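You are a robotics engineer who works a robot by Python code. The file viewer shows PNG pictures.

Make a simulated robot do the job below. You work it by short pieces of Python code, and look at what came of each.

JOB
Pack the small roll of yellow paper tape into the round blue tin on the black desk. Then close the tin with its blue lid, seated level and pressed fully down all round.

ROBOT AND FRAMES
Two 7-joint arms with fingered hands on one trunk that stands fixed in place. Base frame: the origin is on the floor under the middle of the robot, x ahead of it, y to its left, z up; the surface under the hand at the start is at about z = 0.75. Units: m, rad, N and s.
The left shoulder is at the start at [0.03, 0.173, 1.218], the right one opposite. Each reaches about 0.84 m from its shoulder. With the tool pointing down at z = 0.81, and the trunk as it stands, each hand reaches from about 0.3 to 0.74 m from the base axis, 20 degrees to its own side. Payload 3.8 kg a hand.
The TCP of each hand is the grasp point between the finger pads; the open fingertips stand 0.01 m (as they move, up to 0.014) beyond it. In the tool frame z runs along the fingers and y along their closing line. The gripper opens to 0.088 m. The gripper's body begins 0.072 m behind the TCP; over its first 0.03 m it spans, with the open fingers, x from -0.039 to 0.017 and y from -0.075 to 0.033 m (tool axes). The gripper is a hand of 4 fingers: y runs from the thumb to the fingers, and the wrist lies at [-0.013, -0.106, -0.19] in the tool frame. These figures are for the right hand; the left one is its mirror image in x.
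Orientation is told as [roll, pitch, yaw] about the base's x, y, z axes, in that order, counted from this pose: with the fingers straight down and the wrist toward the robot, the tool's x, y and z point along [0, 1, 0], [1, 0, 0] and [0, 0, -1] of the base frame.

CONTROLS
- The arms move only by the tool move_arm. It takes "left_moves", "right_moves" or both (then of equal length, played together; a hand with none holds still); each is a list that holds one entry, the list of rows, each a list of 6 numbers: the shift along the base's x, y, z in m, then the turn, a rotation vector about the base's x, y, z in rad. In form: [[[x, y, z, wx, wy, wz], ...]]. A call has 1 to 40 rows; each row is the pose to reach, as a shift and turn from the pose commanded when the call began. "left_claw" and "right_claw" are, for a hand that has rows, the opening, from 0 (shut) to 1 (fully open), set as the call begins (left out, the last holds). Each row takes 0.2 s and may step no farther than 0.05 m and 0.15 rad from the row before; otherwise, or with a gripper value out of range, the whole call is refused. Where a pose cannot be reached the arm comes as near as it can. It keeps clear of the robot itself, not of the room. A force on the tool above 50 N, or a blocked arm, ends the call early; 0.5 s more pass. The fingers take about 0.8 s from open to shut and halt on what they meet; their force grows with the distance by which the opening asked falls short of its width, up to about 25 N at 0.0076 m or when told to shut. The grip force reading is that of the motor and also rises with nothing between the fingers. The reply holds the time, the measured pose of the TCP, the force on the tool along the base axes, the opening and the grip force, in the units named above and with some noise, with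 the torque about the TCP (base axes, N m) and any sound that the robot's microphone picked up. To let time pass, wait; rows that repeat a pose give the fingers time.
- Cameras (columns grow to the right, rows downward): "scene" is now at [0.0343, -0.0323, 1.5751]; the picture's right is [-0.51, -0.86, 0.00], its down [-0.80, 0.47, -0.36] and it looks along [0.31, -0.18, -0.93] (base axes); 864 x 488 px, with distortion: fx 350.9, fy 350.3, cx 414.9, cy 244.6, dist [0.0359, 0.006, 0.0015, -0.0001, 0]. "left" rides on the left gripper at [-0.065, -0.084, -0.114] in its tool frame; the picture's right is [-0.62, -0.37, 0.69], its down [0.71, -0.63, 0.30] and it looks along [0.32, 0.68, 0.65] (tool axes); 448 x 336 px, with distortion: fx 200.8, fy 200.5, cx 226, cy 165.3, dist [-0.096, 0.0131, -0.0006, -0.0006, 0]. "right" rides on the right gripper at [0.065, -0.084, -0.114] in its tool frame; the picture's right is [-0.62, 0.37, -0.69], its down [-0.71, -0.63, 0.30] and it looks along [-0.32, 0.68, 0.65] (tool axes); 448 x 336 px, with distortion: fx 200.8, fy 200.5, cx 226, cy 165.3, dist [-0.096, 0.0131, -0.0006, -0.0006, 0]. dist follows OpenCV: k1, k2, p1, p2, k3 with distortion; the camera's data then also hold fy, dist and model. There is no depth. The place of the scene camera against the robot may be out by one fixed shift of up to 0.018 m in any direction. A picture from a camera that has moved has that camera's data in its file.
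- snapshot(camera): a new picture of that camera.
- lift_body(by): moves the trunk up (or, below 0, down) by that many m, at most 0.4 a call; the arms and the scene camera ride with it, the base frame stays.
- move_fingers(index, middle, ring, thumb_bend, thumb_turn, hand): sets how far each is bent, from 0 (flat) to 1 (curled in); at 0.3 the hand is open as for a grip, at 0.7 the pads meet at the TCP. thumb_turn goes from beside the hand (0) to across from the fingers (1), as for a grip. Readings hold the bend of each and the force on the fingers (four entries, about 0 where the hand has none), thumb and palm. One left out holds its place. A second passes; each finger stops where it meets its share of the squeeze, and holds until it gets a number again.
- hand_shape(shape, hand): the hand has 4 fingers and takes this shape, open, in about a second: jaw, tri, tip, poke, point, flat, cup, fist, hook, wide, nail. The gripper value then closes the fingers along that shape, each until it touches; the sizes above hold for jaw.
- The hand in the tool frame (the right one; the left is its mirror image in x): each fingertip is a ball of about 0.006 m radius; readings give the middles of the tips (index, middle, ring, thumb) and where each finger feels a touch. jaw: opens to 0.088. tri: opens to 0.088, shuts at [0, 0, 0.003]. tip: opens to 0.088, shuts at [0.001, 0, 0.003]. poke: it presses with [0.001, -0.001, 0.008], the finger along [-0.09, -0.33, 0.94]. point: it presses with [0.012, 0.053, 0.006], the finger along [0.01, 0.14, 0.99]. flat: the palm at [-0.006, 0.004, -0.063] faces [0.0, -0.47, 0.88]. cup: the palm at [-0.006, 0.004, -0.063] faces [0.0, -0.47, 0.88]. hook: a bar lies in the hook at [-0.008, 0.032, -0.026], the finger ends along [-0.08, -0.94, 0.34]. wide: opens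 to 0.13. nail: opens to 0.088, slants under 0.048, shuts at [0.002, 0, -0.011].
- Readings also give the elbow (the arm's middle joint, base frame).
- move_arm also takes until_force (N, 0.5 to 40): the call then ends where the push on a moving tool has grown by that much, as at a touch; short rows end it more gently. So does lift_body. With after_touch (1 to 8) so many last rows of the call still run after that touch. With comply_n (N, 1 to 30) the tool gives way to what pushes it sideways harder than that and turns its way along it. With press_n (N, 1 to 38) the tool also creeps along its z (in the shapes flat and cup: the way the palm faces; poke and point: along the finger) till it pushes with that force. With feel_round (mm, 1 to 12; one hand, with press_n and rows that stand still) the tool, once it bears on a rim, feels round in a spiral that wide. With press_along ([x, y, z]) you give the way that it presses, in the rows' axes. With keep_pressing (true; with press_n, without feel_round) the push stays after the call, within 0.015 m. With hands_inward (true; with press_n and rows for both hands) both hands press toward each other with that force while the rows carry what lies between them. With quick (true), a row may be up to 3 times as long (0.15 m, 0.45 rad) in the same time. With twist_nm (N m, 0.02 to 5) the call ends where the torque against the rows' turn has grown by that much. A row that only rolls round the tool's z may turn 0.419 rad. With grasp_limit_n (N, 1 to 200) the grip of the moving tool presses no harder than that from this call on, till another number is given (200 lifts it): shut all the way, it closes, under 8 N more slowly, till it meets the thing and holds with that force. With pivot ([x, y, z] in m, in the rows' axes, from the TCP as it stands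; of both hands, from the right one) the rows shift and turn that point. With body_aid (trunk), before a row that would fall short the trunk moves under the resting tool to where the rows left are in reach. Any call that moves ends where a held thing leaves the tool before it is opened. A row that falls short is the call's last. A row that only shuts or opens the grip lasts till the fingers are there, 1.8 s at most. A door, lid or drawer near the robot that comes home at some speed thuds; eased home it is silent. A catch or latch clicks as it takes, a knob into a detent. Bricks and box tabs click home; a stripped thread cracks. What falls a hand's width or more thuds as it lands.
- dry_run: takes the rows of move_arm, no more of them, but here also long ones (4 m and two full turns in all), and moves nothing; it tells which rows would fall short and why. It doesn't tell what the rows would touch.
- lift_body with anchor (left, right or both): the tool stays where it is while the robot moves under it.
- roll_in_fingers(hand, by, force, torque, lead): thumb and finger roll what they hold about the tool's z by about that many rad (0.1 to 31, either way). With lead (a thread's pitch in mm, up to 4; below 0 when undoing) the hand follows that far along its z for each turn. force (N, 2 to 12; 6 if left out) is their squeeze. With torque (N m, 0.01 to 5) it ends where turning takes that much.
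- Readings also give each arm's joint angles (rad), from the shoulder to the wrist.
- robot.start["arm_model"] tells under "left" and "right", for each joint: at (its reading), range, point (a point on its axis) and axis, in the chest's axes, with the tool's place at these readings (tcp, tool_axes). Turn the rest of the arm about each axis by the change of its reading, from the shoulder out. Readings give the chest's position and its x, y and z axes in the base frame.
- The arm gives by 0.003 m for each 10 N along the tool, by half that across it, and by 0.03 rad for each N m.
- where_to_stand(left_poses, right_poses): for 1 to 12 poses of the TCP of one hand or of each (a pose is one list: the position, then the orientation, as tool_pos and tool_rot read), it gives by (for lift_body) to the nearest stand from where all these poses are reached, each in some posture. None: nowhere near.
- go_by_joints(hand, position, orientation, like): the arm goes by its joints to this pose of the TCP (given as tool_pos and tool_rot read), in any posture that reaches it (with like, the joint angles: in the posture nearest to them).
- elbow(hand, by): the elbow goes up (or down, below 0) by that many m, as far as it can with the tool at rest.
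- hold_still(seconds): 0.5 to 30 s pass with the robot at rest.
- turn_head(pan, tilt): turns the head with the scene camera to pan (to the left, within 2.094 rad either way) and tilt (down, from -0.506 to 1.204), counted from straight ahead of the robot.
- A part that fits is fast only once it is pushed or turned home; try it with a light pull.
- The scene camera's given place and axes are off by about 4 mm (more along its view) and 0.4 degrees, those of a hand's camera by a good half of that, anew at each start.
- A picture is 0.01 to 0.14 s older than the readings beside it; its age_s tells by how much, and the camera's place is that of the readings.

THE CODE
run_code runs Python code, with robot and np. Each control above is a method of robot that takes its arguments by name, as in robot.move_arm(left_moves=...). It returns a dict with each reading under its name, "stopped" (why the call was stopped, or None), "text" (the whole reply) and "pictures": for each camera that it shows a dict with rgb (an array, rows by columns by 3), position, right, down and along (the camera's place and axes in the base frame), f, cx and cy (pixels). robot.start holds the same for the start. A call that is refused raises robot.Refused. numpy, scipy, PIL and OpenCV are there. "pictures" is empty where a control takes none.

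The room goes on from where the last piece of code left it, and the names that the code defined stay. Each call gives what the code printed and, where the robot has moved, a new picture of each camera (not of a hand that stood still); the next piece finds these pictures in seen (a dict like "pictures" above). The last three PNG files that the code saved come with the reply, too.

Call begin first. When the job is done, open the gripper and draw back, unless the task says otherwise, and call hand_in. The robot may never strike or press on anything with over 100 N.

Request:
begin()

```text
The code runs in /workdir/runs/start0.
time: 0.0
left_tool_pos: [0.4279, -0.0153, 1.1159]
left_tool_rot: [0.0, -0.002, 0.002]
left_force: [0.0, -0.3, -0.4]
left_torque: [0.0, -0.03, -0.01]
left_gripper_width: 0.0875
left_grip_force: 0.2
left_shape: jaw
left_bend: [0.3, 0.3, 0.3, 0.3, 0.97]
left_finger forces: [0.0, 0.1, 0.0, 0.0, 0.0, 0.0]
left_fingertips: [[-0.0044, 0.0496, 0.0025], [0.0085, 0.05, 0.003], [0.0224, 0.0505, 0.0], [0.0003, -0.0499, 0.0011]]
left_joint angles: [-0.737, 0.487, -0.171, 2.173, -1.45, 0.527, 1.803]
left_elbow: [0.1705, 0.1535, 1.5107]
right_tool_pos: [0.4071, -0.4408, 1.0615]
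right_tool_rot: [0.0, 0.0, 0.003]
right_force: [-0.2, 1.6, -0.5]
right_torque: [-0.01, 0.0, -0.02]
right_gripper_width: 0.0875
right_grip_force: 0.1
right_shape: jaw
right_bend: [0.3, 0.3, 0.3, 0.3, 0.97]
right_finger forces: [0.0, 0.0, 0.0, 0.0, 0.0, 0.1]
right_fingertips: [[0.0056, 0.0491, 0.0023], [-0.0098, 0.0499, 0.0032], [-0.0233, 0.0496, -0.0001], [0.0006, -0.0498, 0.001]]
right_joint angles: [1.058, 0.3, 0.361, 2.019, 0.621, 0.183, -1.443]
right_elbow: [0.1023, -0.3741, 1.4626]
trunk travel left (down, up): [-0.225, 0.365]
chest position: [0.0009, -0.001, 1.2186]
chest axes: [[1.0, 0.0002, -0.0002], [-0.0002, 1.0, 0.0001], [0.0002, -0.0001, 1.0]]
head pan, tilt: [-0.531, 1.201]
at 0 s; pictures: scene, right, left
```

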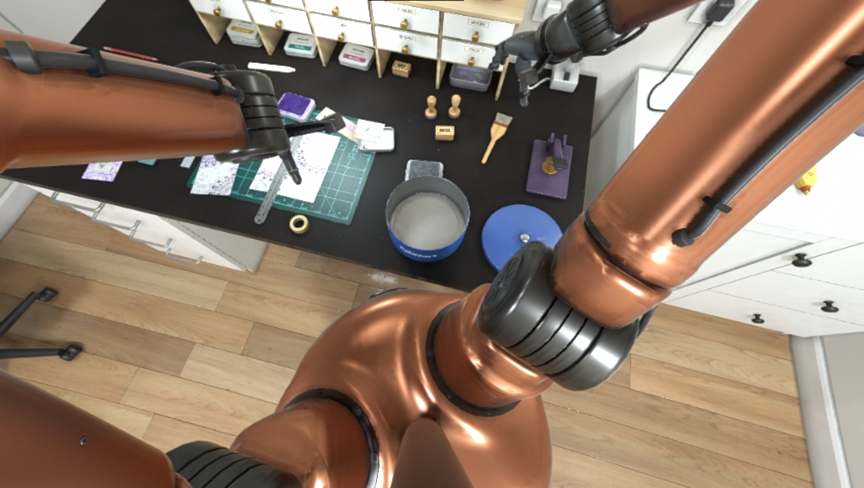

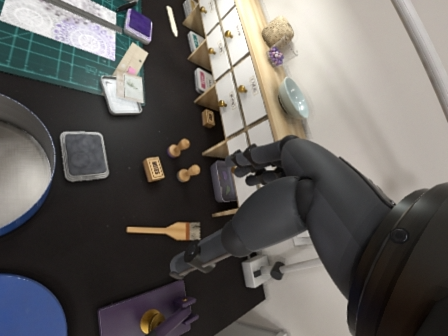

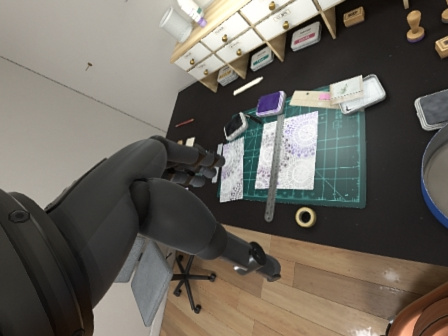

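```python
import cv2, json
from PIL import Image
S=robot.start
print(S.keys())
for k,p in S['pictures'].items():
    print(k,{a:(b if a!='rgb' else b.shape) for a,b in p.items()})
print(S['arm_model'])
def crop(p,x0,y0,x1,y1,s,name):
    im=Image.fromarray(p['rgb']).crop((x0,y0,x1,y1)).resize((int((x1-x0)*s),int((y1-y0)*s)),Image.BICUBIC)
    im.save(name)
crop(S['pictures']['scene'],250,110,610,310,4,'a.png')
```

```text
dict_keys(['stopped', 'text', 'time', 'left_tool_pos', 'left_tool_rot', 'left_force', 'left_torque', 'left_gripper_width', 'left_grip_force', 'left_shape', 'left_bend', 'left_finger forces', 'left_fingertips', 'left_joint angles', 'left_elbow', 'right_tool_pos', 'right_tool_rot', 'right_force', 'right_torque', 'right_gripper_width', 'right_grip_force', 'right_shape', 'right_bend', 'right_finger forces', 'right_fingertips', 'right_joint angles', 'right_elbow', 'trunk travel left (down, up)', 'chest position', 'chest axes', 'head pan, tilt', 'pictures', 'arm_model'])
scene {'position': array([ 0.0343, -0.0323,  1.5751]), 'right': array([-0.5063, -0.8623,  0.    ]), 'down': array([-0.8038,  0.472 , -0.3621]), 'along': array([ 0.3123, -0.1833, -0.9321]), 'f': 350.9, 'cx': 414.9, 'cy': 244.6, 'fy': 350.3, 'dist': array([ 0.0359,  0.006 ,  0.0015, -0.0001,  0.    ]), 'model': 'radial', 'age_s': 0.077, 'rgb': (488, 864, 3)}
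right {'position': array([ 0.3226, -0.3756,  1.1756]), 'right': array([ 0.3701, -0.6189,  0.6929]), 'down': array([-0.6294, -0.7156, -0.303 ]), 'along': array([ 0.6833, -0.3239, -0.6543]), 'f': 200.8, 'cx': 226.0, 'cy': 165.3, 'fy': 200.5, 'dist': array([-0.096 ,  0.0131, -0.0006, -0.0006,  0.    ]), 'model': 'radial', 'age_s': 0.081, 'rgb': (336, 448, 3)}
left {'position': array([ 0.3433, -0.0792,  1.23  ]), 'right': array([-0.3655, -0.6219, -0.6925]), 'down': array([-0.6322,  0.7121, -0.3057]), 'along': array([ 0.6832,  0.3261, -0.6534]), 'f': 200.8, 'cx': 226.0, 'cy': 165.3, 'fy': 200.5, 'dist': array([-0.096 ,  0.0131, -0.0006, -0.0006,  0.    ]), 'model': 'radial', 'age_s': 0.094, 'rgb': (336, 448, 3)}
{'left': {'at': [-0.73653, 0.48782, -0.17104, 2.17363, -1.44967, 0.52779, 1.80258], 'range': [[-2.25147, 2.25147], [-1.46608, 2.05949], [-2.56563, 2.56563], [0.03491, 2.56563], [-2.86234, 2.86234], [-2.00713, 2.00713], [-3.00197, 3.00197]], 'point': [[0.0298, 0.1194, -0.1483], [0.0297, 0.1736, 0.0002], [0.0633, 0.1743, 0.091], [0.1685, 0.1551, 0.2928], [0.2348, 0.0968, 0.2424], [0.3215, -0.0023, 0.0887], [0.3637, -0.0022, 0.0328]], 'axis': [[-0.0002, 0.343, 0.9393], [0.6718, 0.6958, -0.254], [-0.347, -0.0073, -0.9379], [0.5506, 0.8079, -0.21], [-0.4286, 0.4895, 0.7594], [0.7776, -0.2281, 0.586], [-0.602, -0.0009, 0.7985]], 'slides': [False, False, False, False, False, False, False], 'tcp': [0.4275, -0.0147, -0.1011], 'tool_axes': [[-0.0018, 1.0, -0.0002], [1.0, 0.0018, 0.0002], [0.0002, -0.0002, -1.0]]}, 'right': {'at': [1.05767, 0.29932, 0.36146, 2.019, 0.62134, 0.18378, -1.44339], 'range': [[-2.25147, 2.25147], [-1.46608, 2.05949], [-2.56563, 2.56563], [0.03491, 2.56563], [-2.86234, 2.86234], [-2.00713, 2.00713], [-3.00197, 3.00197]], 'point': [[0.0298, -0.1191, -0.1483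], [0.0297, -0.1733, 0.0003], [0.0437, -0.2283, 0.0786], [0.1029, -0.3735, 0.2448], [0.1771, -0.4162, 0.19], [0.3007, -0.4527, 0.034], [0.3428, -0.4527, -0.0219]], 'axis': [[0.0002, 0.3428, -0.9394], [0.8712, 0.4611, 0.1684], [0.1446, -0.5689, 0.8096], [0.649, 0.6721, 0.3564], [0.6105, -0.1805, -0.7712], [0.792, 0.1285, 0.5969], [0.6018, 0.0006, -0.7987]], 'slides': [False, False, False, False, False, False, False], 'tcp': [0.4065, -0.44, -0.1558], 'tool_axes': [[-0.0015, 1.0, -0.0004], [1.0, 0.0015, 0.0], [0.0, -0.0004, -1.0]]}}
at 0 s; pictures: a.png
```

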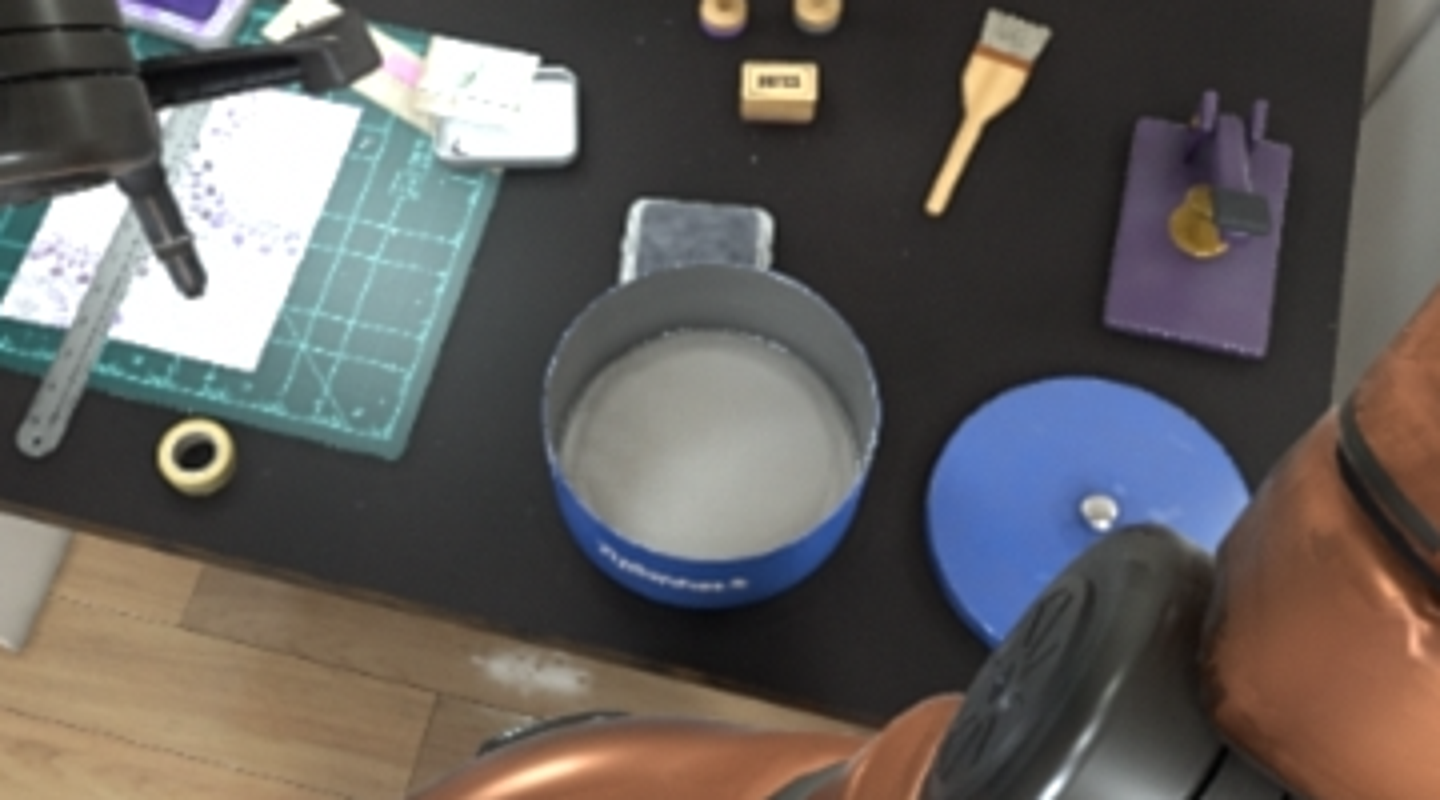

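```python
from scipy.spatial.transform import Rotation as Rot
from scipy.optimize import least_squares
np.set_printoptions(precision=4,suppress=True)
def KK(p): return np.array([[p['f'],0,p['cx']],[0,p['fy'],p['cy']],[0,0,1.]])
def ray(p,u,v):
    n=cv2.undistortPoints(np.array([[[u,v]]],float),KK(p),np.array(p['dist'],float))[0,0]
    d=n[0]*p['right']+n[1]*p['down']+p['along']; return d/np.linalg.norm(d)
def onz(p,u,v,z):
    d=ray(p,u,v); return p['position']+d*(z-p['position'][2])/d[2]
def proj(p,P):
    P=np.atleast_2d(P)-p['position']
    C=np.stack([P@p['right'],P@p['down'],P@p['along']],1)
    return cv2.projectPoints(C,np.zeros(3),np.zeros(3),KK(p),np.array(p['dist'],float))[0][:,0]
def tri(obs):
    A=np.zeros((3,3));b=np.zeros(3)
    for p,u,v in obs:
        d=ray(p,u,v);M=np.eye(3)-np.outer(d,d);A+=M;b+=M@p['position']
    X=np.linalg.solve(A,b)
    return X,[proj(p,X)[0]-[u,v] for p,u,v in obs]
P0=S['pictures'];sc=P0['scene']
print('tape',tri([(sc,298.6,223),(P0['left'],305.5,216)]))
for n,(u,v) in dict(tape=(298.6,223),knob=(524.5,237.5),lidL=(481.5,238),lidT=(518,204),edge1=(250,235),edge2=(470,291),corner=(596,77)).items():
    print(n,onz(sc,u,v,.75),onz(sc,u,v,.78))
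print('stamp',tri([(sc,444.3,130),(P0['right'],152,169),(P0['left'],354,14)]))
crop(P0['left'],224,100,448,300,5,'b.png')
crop(P0['right'],0,80,224,336,4,'c.png')
```

```text
tape (array([0.5113, 0.0361, 0.7617]), [array([-2.0709, -0.6011]), array([2.2645, 0.1321])])
tape [0.514  0.0332 0.75  ] [0.4965 0.0309 0.78  ]
knob [ 0.1869 -0.4439  0.75  ] [ 0.1814 -0.429   0.78  ]
lidL [ 0.2407 -0.3495  0.75  ] [ 0.2332 -0.3379  0.78  ]
lidT [ 0.2725 -0.4869  0.75  ] [ 0.2638 -0.4704  0.78  ]
edge1 [0.5447 0.1517 0.75  ] [0.5261 0.145  0.78  ]
edge2 [ 0.141  -0.2479  0.75  ] [ 0.1371 -0.2401  0.78  ]
corner [ 0.5046 -0.946   0.75  ] [ 0.4875 -0.9128  0.78  ]
stamp (array([ 0.5171, -0.3496,  0.9368]), [array([-16.6037, -19.5371]), array([ -2.9106, -51.8142]), array([103.2655,  -8.9729])])
at 0 s; pictures: b.png, c.png
```

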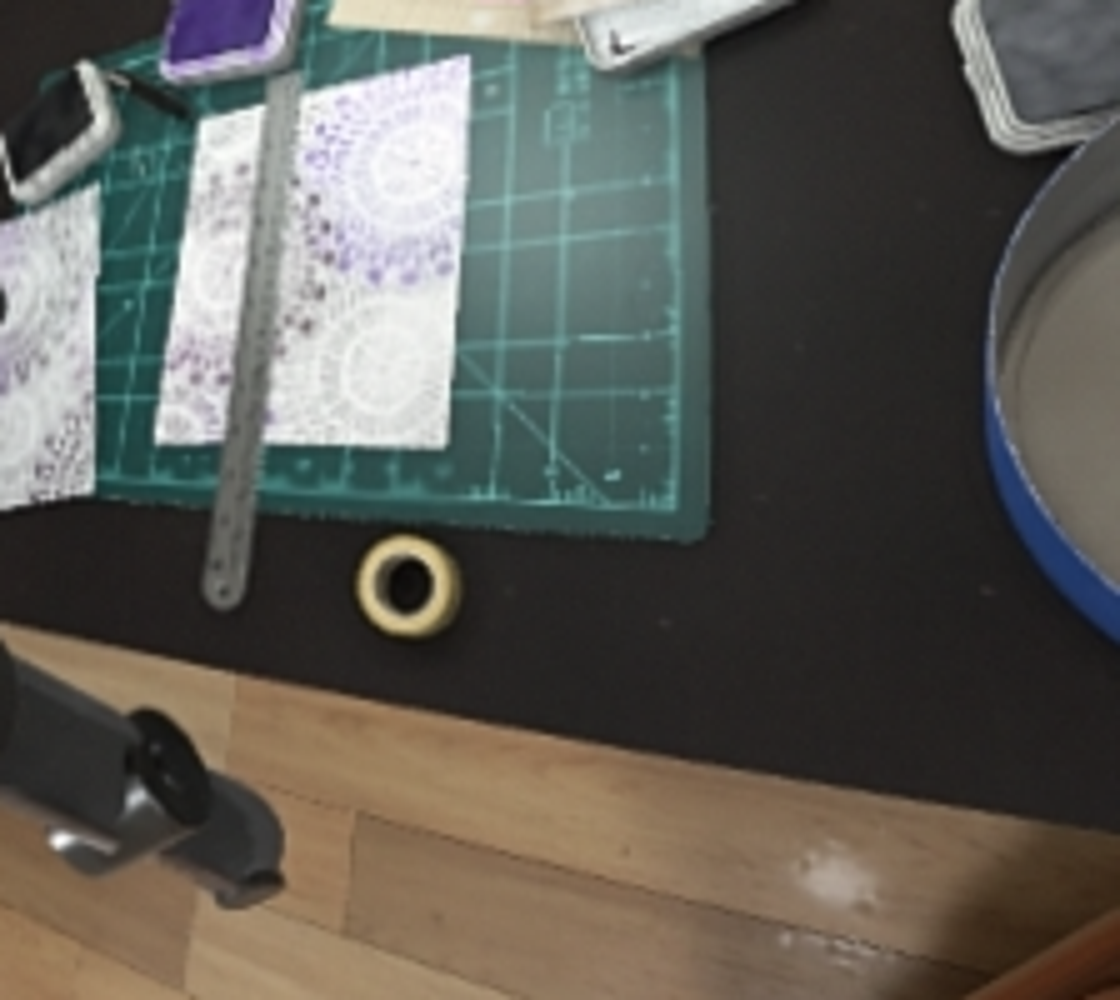

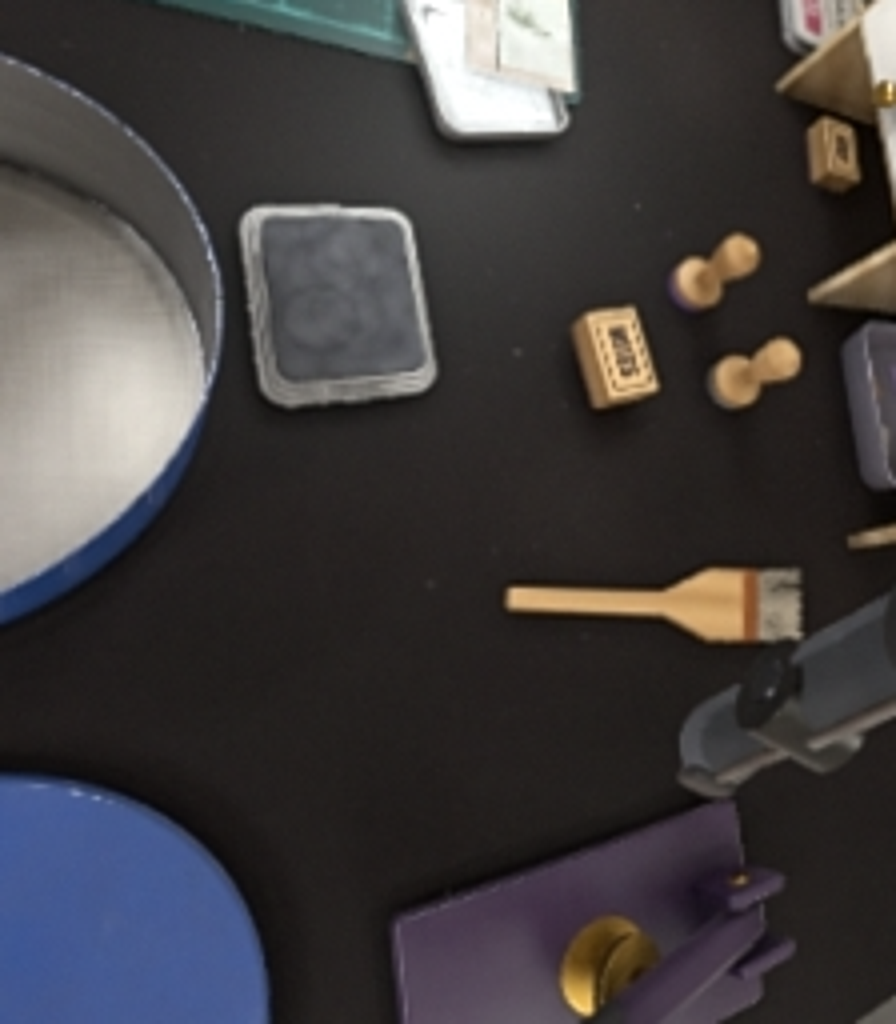

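```python
def uncrop(pts,x0,y0,s): return [((u+.5)/s-.5+x0,(v+.5)/s-.5+y0) for u,v in pts]
def fitcircle(obs,x0,fixz=None):
    def res(x):
        z=fixz if fixz is not None else x[2]
        r=[]
        for p,pts in obs:
            for u,v in pts:
                Q=onz(p,u,v,z); r.append((np.hypot(Q[0]-x[0],Q[1]-x[1])-x[3]))
        return np.array(r+[0*x[2]])
    o=least_squares(res,x0);return o.x,np.abs(o.fun).max()
rs=uncrop([(543,400),(882,410),(712,262),(712,560),(590,305),(835,308),(590,512),(835,515)],250,110,4)
rl=uncrop([(988,340),(1010,240),(1060,165),(1120,122),(1000,420),(1050,520),(1120,585)],224,100,5)
rr=uncrop([(0,55),(100,108),(180,195),(220,300),(205,400),(150,490),(80,550),(0,595)],0,80,4)
print(fitcircle([(sc,rs),(P0['left'],rl),(P0['right'],rr)],[.3,-.2,.83,.09]))
print(fitcircle([(P0['left'],rl),(P0['right'],rr)],[.3,-.2,.83,.09]))
print('stamp',tri([(sc,444.3,130),(P0['right'],155,168)]))
print('brush end',tri([(sc,483.3,163),(P0['right'],126.5,229.5)]))
print('ruler end',tri([(sc,259,223.5),(P0['left'],268.6,221.5)]))
ls=uncrop([(927,510),(945,445),(1000,392),(1070,376),(1150,390),(1215,440),(1248,490)],250,110,4)
lr=uncrop([(0,775),(80,787),(160,822),(230,890),(265,960),(270,1010)],0,80,4)
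print(fitcircle([(sc,ls),(P0['right'],lr)],[.2,-.43,.77,.09]))
print(fitcircle([(sc,ls),(P0['right'],lr)],[.2,-.43,.77,.09],fixz=.77))
```

```text
(array([ 0.3429, -0.24  ,  0.8401,  0.0997]), np.float64(0.00780071839233501))
(array([ 0.3491, -0.2377,  0.8307,  0.0978]), np.float64(0.0012941022755303816))
stamp (array([ 0.5441, -0.4223,  0.8003]), [array([-0.5285, -0.8828]), array([-0.8402,  0.99  ])])
brush end (array([ 0.4226, -0.4692,  0.7652]), [array([-2.1343, -0.9905]), array([-0.5327,  3.4075])])
ruler end (array([0.5566, 0.1201, 0.7713]), [array([-2.3294, -1.4567]), array([2.328 , 0.8842])])
(array([ 0.1819, -0.4254,  0.7636,  0.1039]), np.float64(0.006588093320688201))
(array([ 0.1834, -0.4235,  0.77  ,  0.1022]), np.float64(0.0066564713879241205))
at 0 s; pictures: none, as the robot has not moved
```

```python
R0=np.array([[0,1,0],[1,0,0],[0,0,-1.]]).T
last=dict(S)
def upd(r):
    global last
    last.update({k:v for k,v in r.items() if k!='pictures'}); return r
def pose(h): return np.array(last[h+'_tool_pos']),np.array(last[h+'_tool_rot'])
def RT(rpy): return Rot.from_euler('xyz',rpy).as_matrix()@R0
def rows_to(h,pos,rpy=None,step=.035,astep=.11,hold=0,n=None):
    p,o=pose(h); d=np.array(pos)-p
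    w=np.zeros(3) if rpy is None else (Rot.from_euler('xyz',rpy)*Rot.from_euler('xyz',o).inv()).as_rotvec()
    if n is None: n=int(max(1,np.ceil(np.linalg.norm(d)/step),np.ceil(np.linalg.norm(w)/astep)))
    rows=[list(map(float,np.r_[d,w]*(i+1)/n)) for i in range(n)]
    return rows+[rows[-1]]*hold
def show(r,h):
    print('t',r.get('time'),'stop',r['stopped'],'|',h,'pos',r[h+'_tool_pos'],'rot',r[h+'_tool_rot'],'F',r[h+'_force'],'T',r[h+'_torque'],'w',r[h+'_gripper_width'],'grip',r[h+'_grip_force'],'ff',r[h+'_finger forces'])
    extra=[l for l in r['text'].split('\n') if not any(l.startswith(k) for k in ('left_','right_','time','trunk','chest','head'))]
    if extra: print('   ',extra)
def go(h,pos,rpy=None,claw=None,step=.035,astep=.11,hold=0,n=None,**kw):
    a={h+'_moves':[rows_to(h,pos,rpy,step,astep,hold,n)]}
    if claw is not None: a[h+'_claw']=claw
    r=upd(robot.move_arm(**a,**kw)); show(r,h); return r
def rel(h,rows,claw=None,**kw):
    a={h+'_moves':[[list(map(float,list(x)+[0]*(6-len(x)))) for x in rows]]}
    if claw is not None: a[h+'_claw']=claw
    r=upd(robot.move_arm(**a,**kw)); show(r,h); return r
def dry(h,wps):
    p,o=pose(h);rows=[]
    for pos,rpy in wps:
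        rows.append(list(map(float,np.r_[np.array(pos)-p,(Rot.from_euler('xyz',rpy)*Rot.from_euler('xyz',o).inv()).as_rotvec()])))
    r=robot.dry_run(**{h+'_moves':[rows]}); print(r['text'])
dry('left',[([.512,.036,.9],[0,0,0]),([.512,.036,.762],[0,0,0]),([.512,.036,.92],[0,0,0]),([.355,-.245,.92],[0,0,-.7]),([.355,-.245,.765],[0,0,-.7])])
dry('right',[([.18,-.43,.95],[0,0,-.8]),([.18,-.43,.78],[0,0,-.8]),([.18,-.43,.92],[0,0,-.8]),([.347,-.238,.92],[0,0,-.3]),([.347,-.238,.84],[0,0,-.3])])
dry('right',[([.18,-.43,.95],[0,0,0]),([.18,-.43,.78],[0,0,0]),([.18,-.43,.92],[0,0,0]),([.347,-.238,.92],[0,0,0]),([.347,-.238,.84],[0,0,0])])
```

```text
every row is in reach
left fingertips at the last pose, as now bent (base frame): [[0.389, -0.28, 0.764], [0.399, -0.27, 0.763], [0.408, -0.259, 0.766], [0.317, -0.212, 0.765]]
right hand would fall short: row 1, 2, 3, 4, 5 (row 1: joint 4 at its end (1 is at the shoulder); short by 0.07 m and 0.227 rad; another posture of the arm reaches the last pose; with body_aid the robot looks for a place from which the rows are in reach)
right fingertips at the last pose, as now bent (base frame): [[0.395, -0.247, 0.838], [0.392, -0.261, 0.837], [0.388, -0.274, 0.84], [0.299, -0.223, 0.839]]
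right hand would fall short: row 4 (row 4: joint 4 at its end (1 is at the shoulder); short by 0.149 m and 0.0 rad; another posture of the arm reaches the last pose; with body_aid the robot looks for a place from which the rows are in reach)
right fingertips at the last pose, as now bent (base frame): [[0.396, -0.232, 0.838], [0.397, -0.246, 0.837], [0.397, -0.26, 0.84], [0.297, -0.237, 0.839]]
at 0 s; pictures: scene
```

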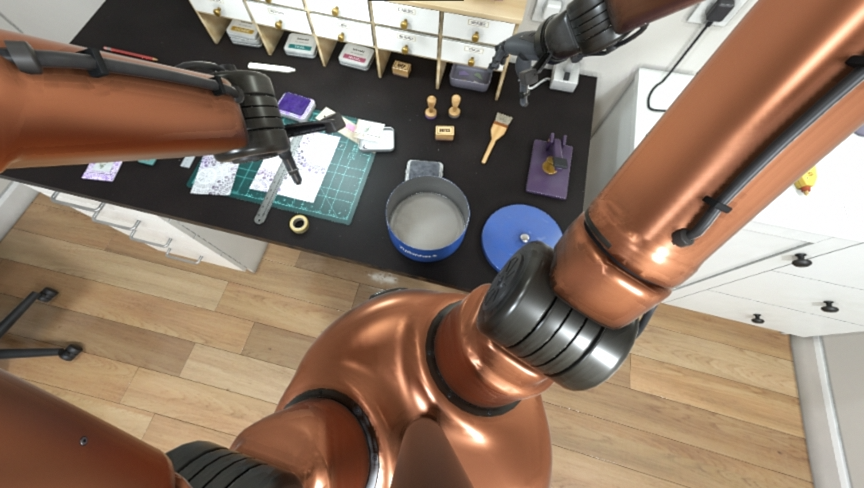

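```python
r=go('left',[.512,.036,.88],[0,0,0],hold=1)
```

```text
t 2.2 stop None | left pos [0.5123, 0.0357, 0.8807] rot [0.0, -0.002, 0.002] F [-0.3, -0.6, -0.8] T [0.03, -0.03, 0.0] w 0.0875 grip 0.0 ff [0.0, 0.0, 0.0, 0.1, 0.0, 0.0]
    ["left joints allow a turn about the tool's z of: [3.665, -2.618]"]
at 2 s; pictures: scene, left
```

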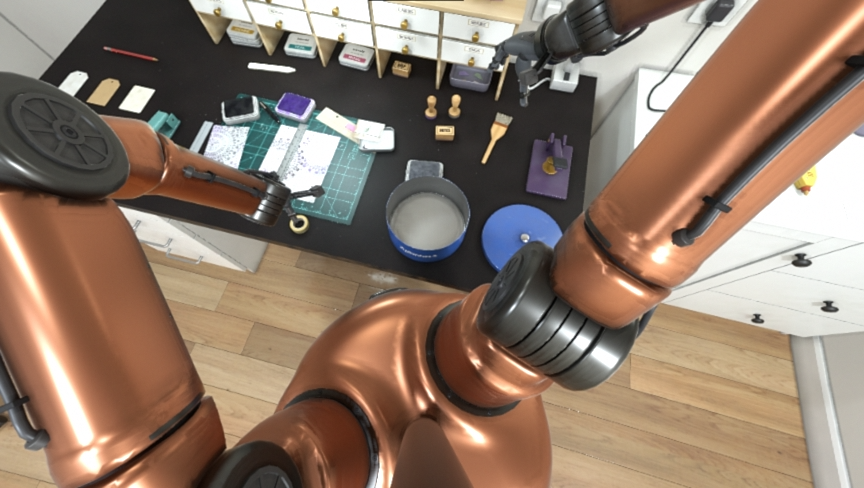

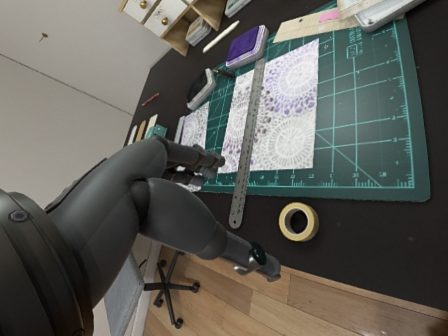

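```python
L1=seen['left']
crop(L1,260,185,340,260,12,'a.png')
print(tri([(L1,296.5,220.5),(P0['left'],305.5,216.5)]))
print('ruler end',tri([(L1,235,228),(P0['left'],268.6,221.5)]))
print('mat corner',tri([(L1,430,201),(P0['left'],365.5,208)]))
```

```text
(array([0.5003, 0.0308, 0.8011]), [array([0.26  , 0.5082]), array([-0.143 , -0.2196])])
ruler end (array([0.5698, 0.1308, 0.7567]), [array([0.0273, 0.1049]), array([-0.0303, -0.0436])])
mat corner (array([ 0.45  , -0.0676,  0.7492]), [array([0.0585, 0.3251]), array([-0.0494, -0.1331])])
at 2 s; pictures: a.png
```

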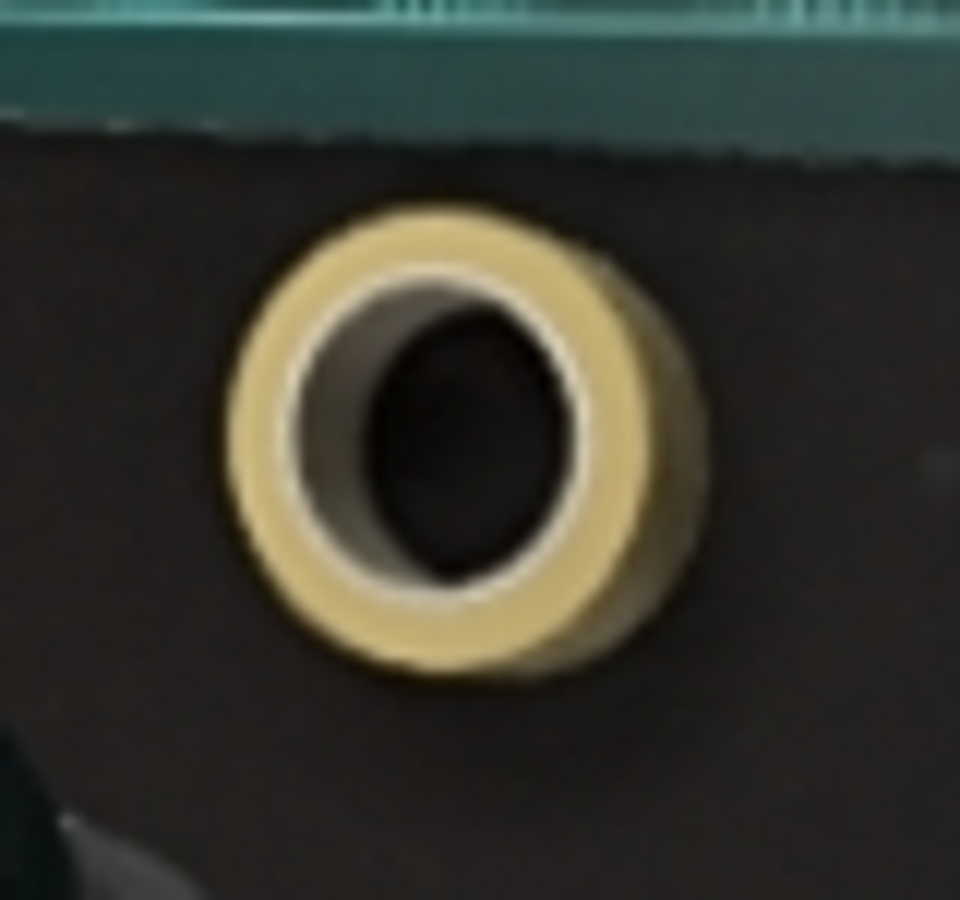

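```python
top=uncrop([(226,435),(440,203),(652,440),(440,673),(290,275),(585,270),(590,605),(290,600)],260,185,12)
bot=uncrop([(710,450),(680,340),(620,275),(670,590),(590,662),(520,682)],260,185,12)
for zt in (.765,.77,.775,.78):
    print(zt,fitcircle([(L1,top)],[.51,.03,zt,.025],fixz=zt))
c,_=fitcircle([(L1,top)],[.51,.03,.77,.025],fixz=.77)
for z in (.745,.75,.755): print(z,[round(float(np.hypot(*(onz(L1,u,v,z)[:2]-c[:2]))),4) for u,v in bot])
print(tri([(L1,296.1,221),(sc,298.6,222.8)]))
```

```text
0.765 (array([0.5155, 0.0432, 0.765 , 0.0227]), np.float64(0.00030544657887134063))
0.77 (array([0.5136, 0.0416, 0.7735, 0.0222]), np.float64(0.0002988054521181685))
0.775 (array([0.5117, 0.0401, 0.775 , 0.0217]), np.float64(0.00029217274540138324))
0.78 (array([0.5097, 0.0385, 0.7871, 0.0212]), np.float64(0.0002855357951005097))
0.745 [0.0183, 0.0196, 0.0211, 0.0188, 0.0209, 0.0226]
0.75 [0.0201, 0.0208, 0.0213, 0.0204, 0.0216, 0.0226]
0.755 [0.0219, 0.022, 0.0218, 0.022, 0.0225, 0.0227]
(array([0.5052, 0.0348, 0.7758]), [array([5.6264, 1.2093]), array([-2.3663, -1.0896])])
at 2 s; pictures: none, as the robot has not moved
```

```python
r=upd(robot.hand_shape(shape='tri',hand='left'));show(r,'left');print(r['left_fingertips'])
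r=go('left',[.514,.040,.80],[0,0,0],claw=.8,step=.02,hold=2);print(r['left_fingertips'])
```

```text
t 3.1 stop None | left pos [0.5125, 0.0357, 0.8809] rot [0.0, -0.002, 0.002] F [-0.5, 0.3, 0.0] T [0.01, 0.02, -0.02] w 0.0863 grip 0.1 ff [0.1, 0.0, 0.0, 0.0, 0.0, 0.0]
[[-0.0074, 0.049, 0.0023], [0.0072, 0.0501, 0.0026], [0.0204, -0.0062, -0.0426], [0.0003, -0.0499, 0.0011]]
t 4.8 stop None | left pos [0.514, 0.0392, 0.7983] rot [0.0, -0.002, 0.002] F [0.1, -0.4, -0.1] T [-0.02, -0.03, -0.02] w 0.0718 grip 0.1 ff [0.0, 0.1, 0.0, 0.1, 0.1, 0.0]
    ["left joints allow a turn about the tool's z of: [2.443, -2.094]"]
[[-0.0072, 0.0415, 0.0026], [0.0065, 0.0407, 0.0027], [0.021, -0.0065, -0.0461], [-0.0003, -0.0421, 0.0028]]
at 5 s; pictures: scene, left
```

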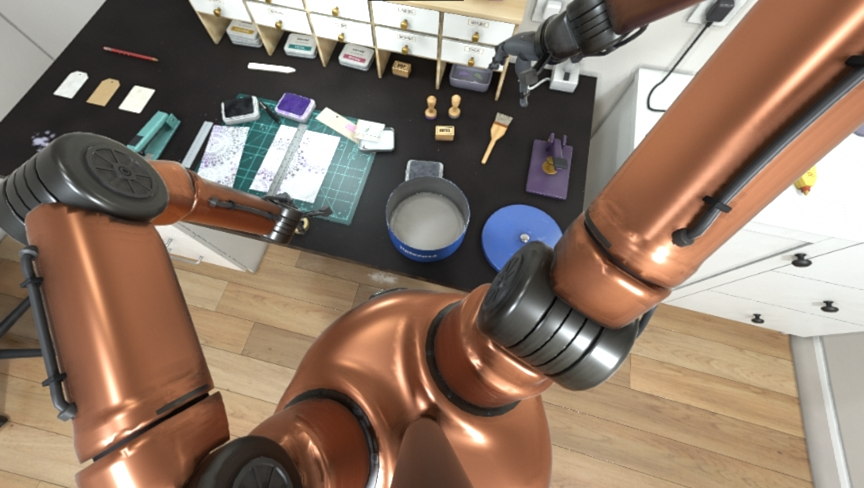

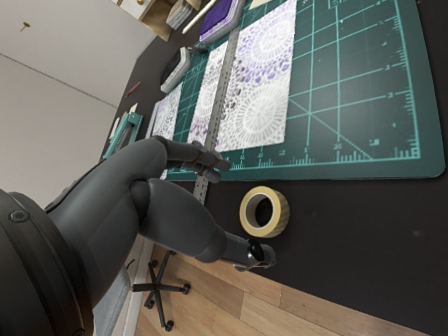

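```python
L2=seen['left']
def tipsW(h):
    p,o=pose(h);return p+np.array(last[h+'_fingertips'])@RT(o).T
def overlay(p,x0,y0,x1,y1,s,name,pts=(),circles=()):
    im=np.array(Image.fromarray(p['rgb']).crop((x0,y0,x1,y1)).resize((int((x1-x0)*s),int((y1-y0)*s)),Image.BICUBIC))
    f=lambda q:(int(round((q[0]-x0+.5)*s-.5)),int(round((q[1]-y0+.5)*s-.5)))
    for P in pts: cv2.circle(im,f(proj(p,P)[0]),3,(255,0,0),-1)
    for (x,y,z,rad) in circles:
        a=np.linspace(0,2*np.pi,72,endpoint=False)
        for q in proj(p,np.c_[x+rad*np.cos(a),y+rad*np.sin(a),z+0*a]):
            if abs(q).max()<2000: cv2.circle(im,f(q),2,(0,255,0),-1)
    Image.fromarray(im).save(name)
print(tri([(L1,296.1,221),(L2,259.5,211.5)]))
print('mat corner',tri([(L1,430,201),(P0['left'],365.5,208),(L2,446,177)]))
overlay(L2,180,130,320,290,6,'a.png',tipsW('left'),[(.514,.042,.768,.0224)])
```

```text
(array([0.5145, 0.0434, 0.7638]), [array([-0.0984,  0.4777]), array([ 0.1656, -0.6182])])
mat corner (array([ 0.4502, -0.0676,  0.7472]), [array([-0.3258,  0.5032]), array([ 0.0376, -0.0787]), array([ 0.2417, -0.4406])])
at 5 s; pictures: a.png
```

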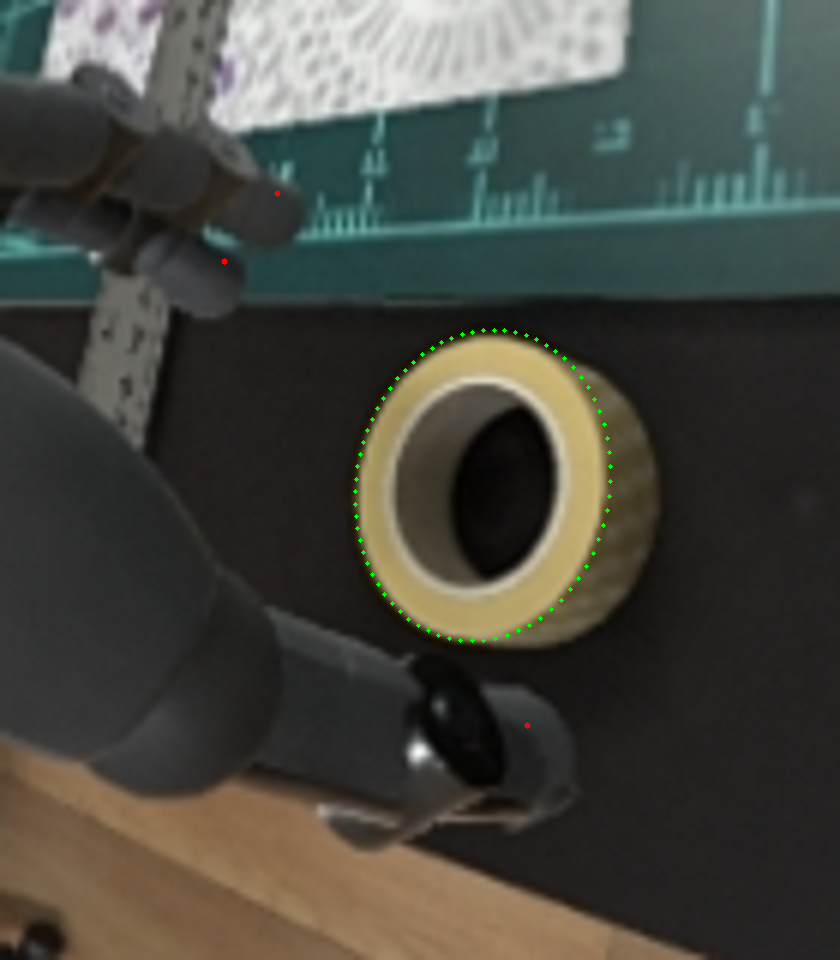

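```python
r=go('left',[.5155,.042,.78],[0,0,0],step=.01,hold=1)
r=go('left',[.5155,.042,.752],[0,0,0],step=.003,until_force=2.5);print(tipsW('left'))
```

```text
t 5.7 stop None | left pos [0.514, 0.0431, 0.7817] rot [-0.001, -0.001, -0.006] F [0.5, -0.1, 0.5] T [0.01, -0.01, -0.02] w 0.0718 grip 0.1 ff [0.1, 0.1, 0.1, 0.1, 0.0, 0.1]
    ["left joints allow a turn about the tool's z of: [2.269, -2.094]"]
t 7.8 stop stopped in row 8 (left hand): the force on the tool changed by as much as was asked; the commanded pose now lies on the row's line, as far along as the tool got | left pos [0.5162, 0.0444, 0.7616] rot [-0.002, -0.003, 0.004] F [-1.1, 0.8, 1.9] T [-0.03, -0.09, 0.04] w 0.0716 grip 0.1 ff [1.2, 0.0, 0.0, 0.0, 0.0, 0.1]
    ["left joints allow a turn about the tool's z of: [2.094, -1.92]", "stopped in row 8 (left hand): the force on the tool changed by as much as was asked; the commanded pose now lies on the row's line, as far along as the tool got"]
[[0.5577 0.0374 0.7591]
 [0.5569 0.0511 0.759 ]
 [0.5095 0.0655 0.8076]
 [0.4741 0.0439 0.7587]]
at 8 s; pictures: scene, left
```

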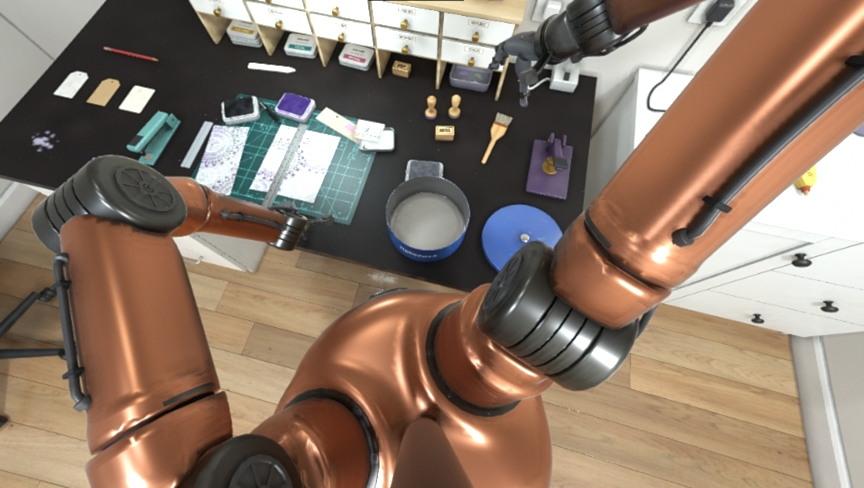

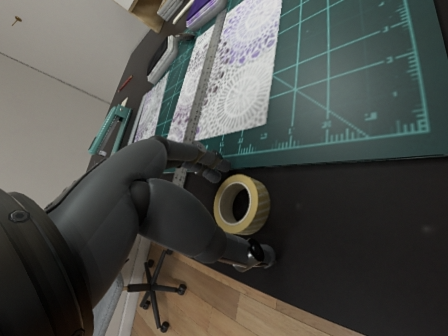

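```python
r=rel('left',[[-.0005,-.002,.0012]]*2)
r=rel('left',[[0,0,0]]*5,claw=0,grasp_limit_n=8);print(tipsW('left'))
```

```text
t 8.4 stop None | left pos [0.5168, 0.0394, 0.7629] rot [0.0, 0.001, 0.002] F [0.4, -0.1, 0.1] T [0.03, 0.0, 0.02] w 0.0716 grip 0.0 ff [0.0, 0.1, 0.0, 0.0, 0.1, 0.0]
    ["left joints allow a turn about the tool's z of: [2.094, -1.92]"]
t 11.3 stop None | left pos [0.5168, 0.0398, 0.7628] rot [0.002, 0.001, 0.002] F [-0.2, -0.6, 0.1] T [0.03, 0.03, 0.02] w 0.034 grip 7.5 ff [4.0, 4.2, 0.1, 0.1, 7.7, 0.0]
    ["left joints allow a turn about the tool's z of: [2.094, -1.92]"]
[[0.5373 0.0331 0.7593]
 [0.5375 0.0475 0.7604]
 [0.5114 0.0604 0.8158]
 [0.4878 0.0392 0.7598]]
at 11 s; pictures: scene, left
```

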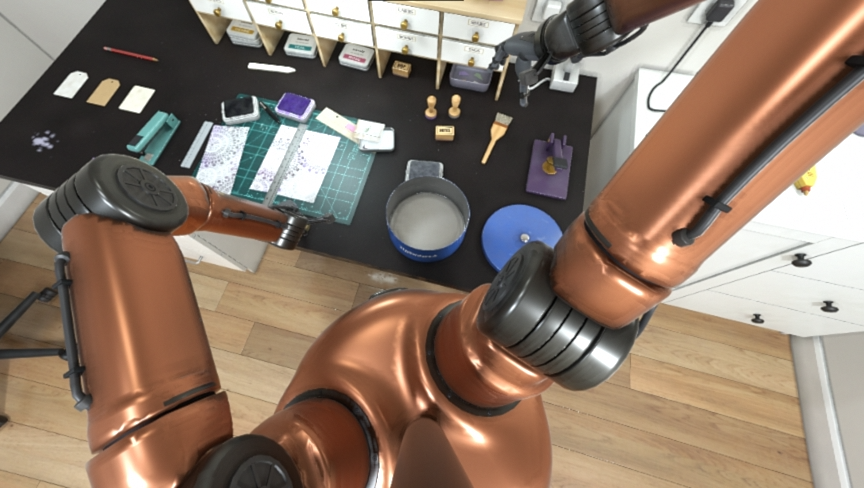

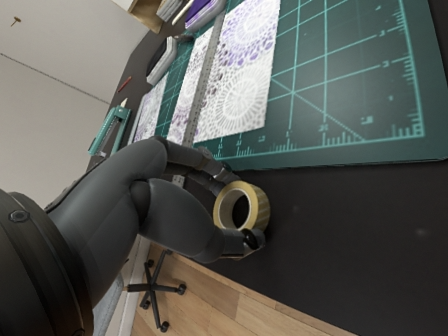

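```python
r=rel('left',[[0,0,.006*i] for i in range(1,6)]);print(tipsW('left'))
crop(robot.snapshot(camera='left')['pictures']['left'],180,130,320,290,5,'a.png')
```

```text
t 12.7 stop None | left pos [0.516, 0.0406, 0.7938] rot [0.002, 0.001, 0.004] F [0.1, -0.8, -0.6] T [-0.02, -0.02, 0.0] w 0.034 grip 8.0 ff [4.0, 4.2, 0.0, 0.0, 7.8, 0.0]
    ["left joints allow a turn about the tool's z of: [2.269, -2.094]"]
[[0.5365 0.034  0.7903]
 [0.5367 0.0484 0.7914]
 [0.5122 0.0615 0.8492]
 [0.487  0.04   0.7908]]
at 13 s; pictures: scene, left, a.png
```

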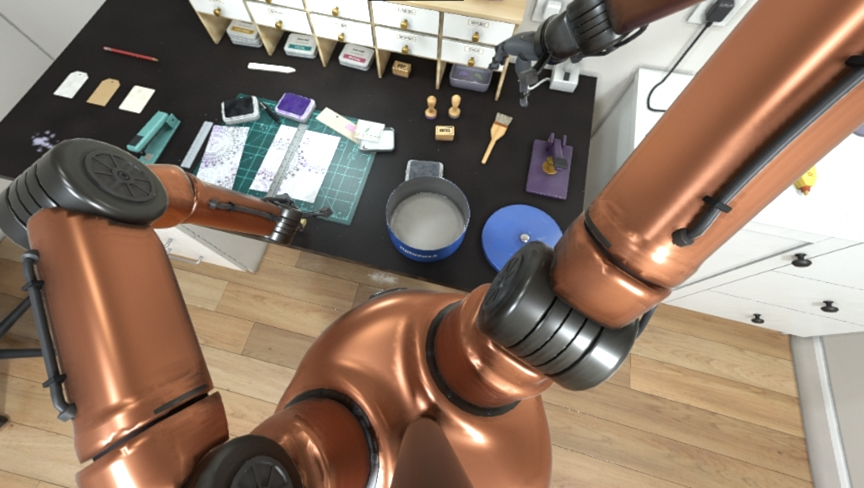

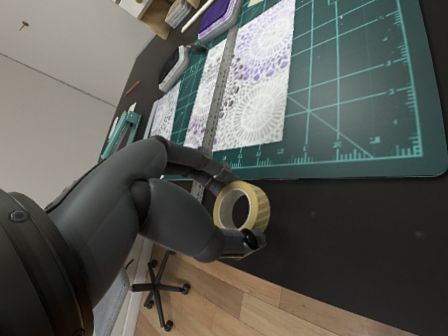

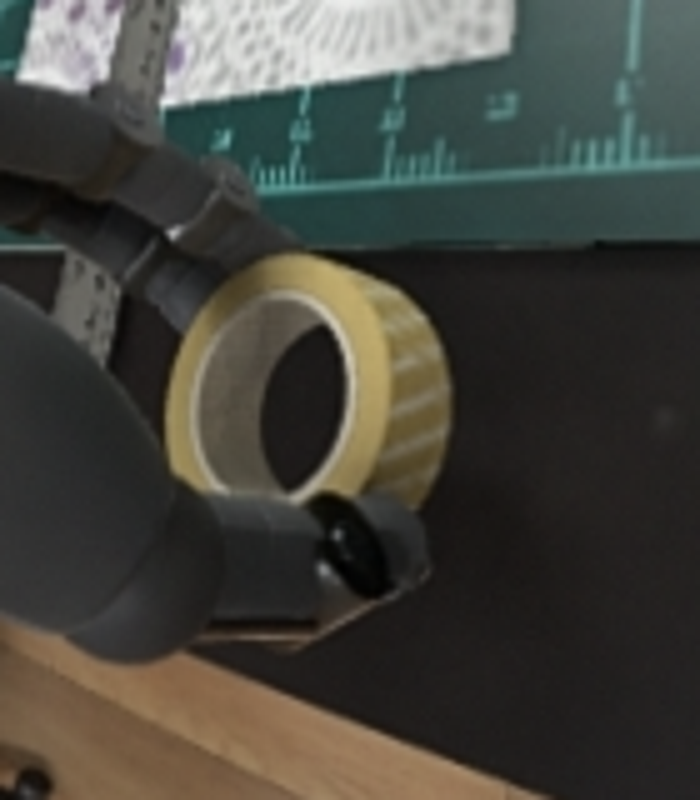

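```python
r=go('left',[.51,.035,.91],[0,0,0],step=.02)
dry('left',[([.352,-.243,.91],[0,0,-.7]),([.352,-.243,.765],[0,0,-.7])])
r=go('left',[.352,-.243,.91],[0,0,-.7],step=.022,hold=1);print(last['left_elbow'],last['left_joint angles'])
```

```text
t 14.3 stop None | left pos [0.509, 0.0351, 0.9098] rot [0.003, 0.009, -0.005] F [0.1, 0.8, -0.4] T [0.0, 0.01, 0.03] w 0.0335 grip 7.3 ff [4.1, 4.3, 0.1, 0.0, 7.7, 0.1]
    ["left joints allow a turn about the tool's z of: [6.283, -2.618]"]
every row is in reach
left fingertips at the last pose, as now bent (base frame): [[0.363, -0.261, 0.762], [0.373, -0.251, 0.762], [0.363, -0.224, 0.82], [0.33, -0.224, 0.762]]
t 17.7 stop None | left pos [0.3498, -0.2444, 0.9122] rot [-0.003, -0.003, -0.7] F [-0.4, -0.3, 0.4] T [-0.02, 0.0, -0.02] w 0.0335 grip 7.9 ff [3.8, 4.2, 0.0, 0.0, 7.9, 0.0]
    ["left joints allow a turn about the tool's z of: [2.618, -2.269]"]
[0.2758, 0.0087, 1.348] [-0.654, 1.262, 0.211, 1.831, -2.3, 0.574, 2.178]
at 18 s; pictures: scene, left
```

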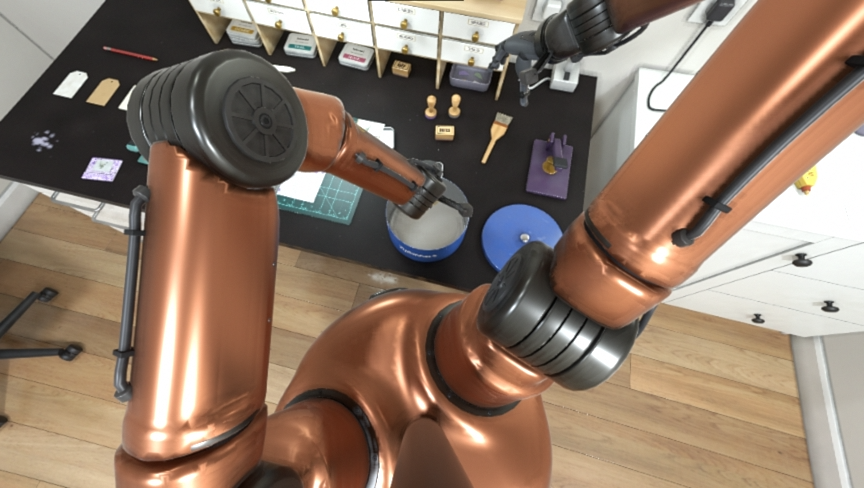

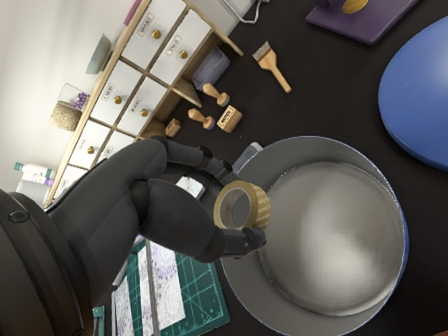

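```python
L3=seen['left']
overlay(L3,200,120,448,336,5,'a.png',[],[(.3491,-.2377,.8307,.0978)])
```

```text
at 18 s; pictures: a.png
```

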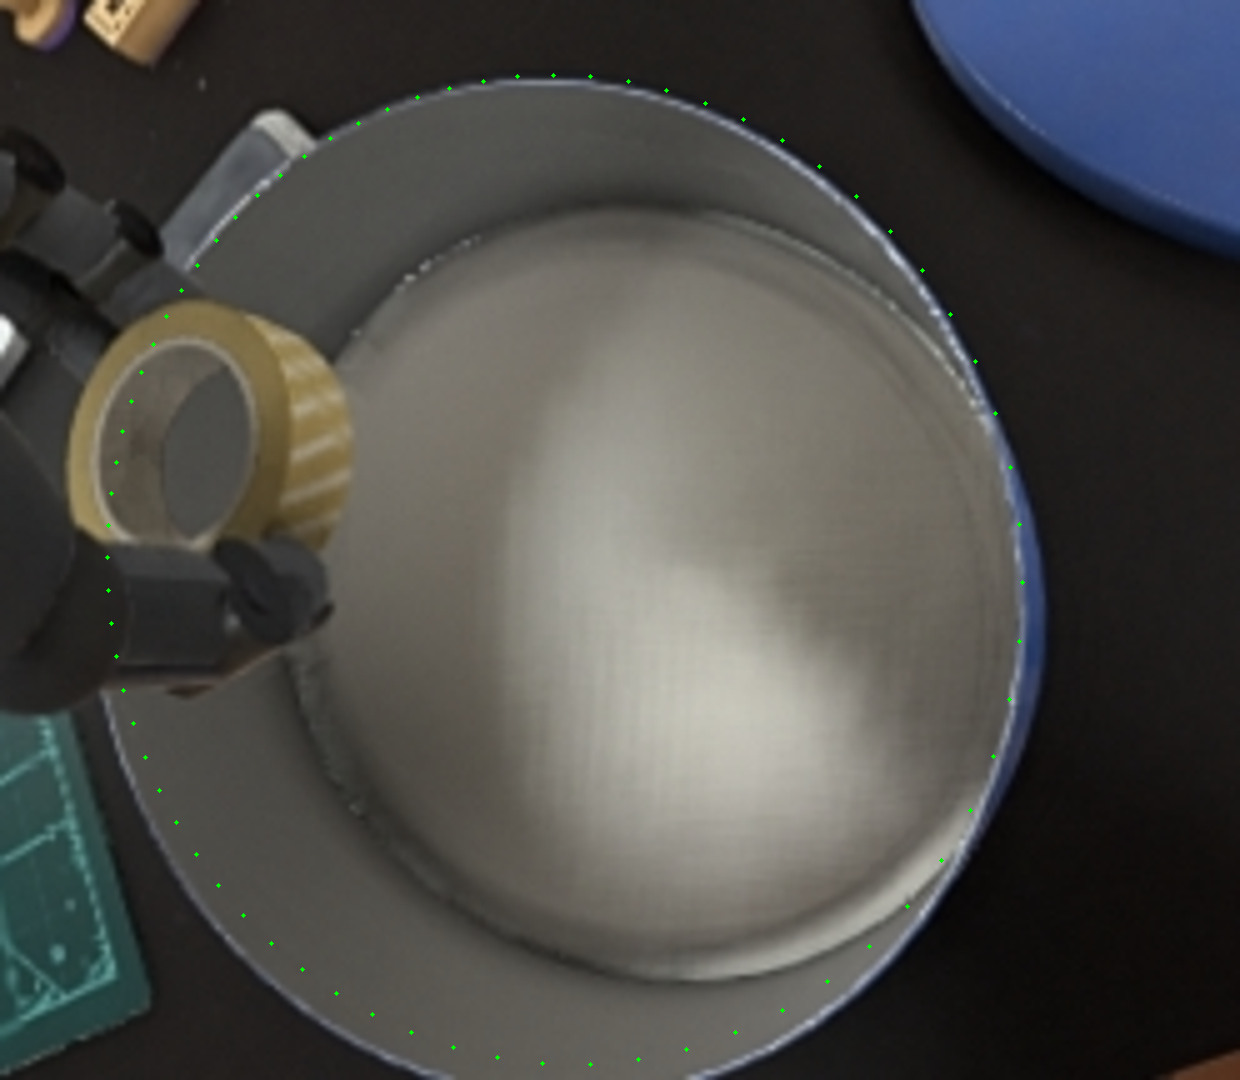

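```python
r3=uncrop([(550,80),(700,112),(820,182),(920,288),(990,420),(1022,590),(1003,750),(930,905),(830,1015),(720,1072),(400,1060),(250,960),(150,820),(105,705),(190,260),(300,158),(420,100)],200,120,5)
print(fitcircle([(L3,r3),(P0['left'],rl),(P0['right'],rr)],[.3,-.2,.83,.09]))
print(fitcircle([(L3,r3),(P0['left'],rl),(P0['right'],rr),(sc,rs)],[.3,-.2,.83,.09]))
b3=uncrop([(620,205),(470,240),(355,335),(292,660),(355,805),(480,920),(660,980),(820,950),(930,880),(880,290),(760,225),(975,405)],200,120,5)
print(fitcircle([(L3,b3)],[.3,-.2,.83,.09],fixz=.753))
r=go('left',[.358,-.243,.85],[0,0,-.7],step=.015,hold=1,until_force=4)
```

```text
(array([ 0.3483, -0.2356,  0.8351,  0.0979]), np.float64(0.0028756465315739332))
(array([ 0.3464, -0.2377,  0.8369,  0.0979]), np.float64(0.012227136858836238))
(array([ 0.3487, -0.2345,  0.8302,  0.0973]), np.float64(0.0007172627570613682))
t 20.6 stop None | left pos [0.3592, -0.2415, 0.8481] rot [-0.005, -0.001, -0.699] F [0.1, -0.3, -0.5] T [0.0, 0.01, -0.05] w 0.0333 grip 8.5 ff [3.7, 4.2, 0.1, 0.0, 7.7, 0.0]
    ["left joints allow a turn about the tool's z of: [2.269, -2.094]"]
at 21 s; pictures: scene, left
```

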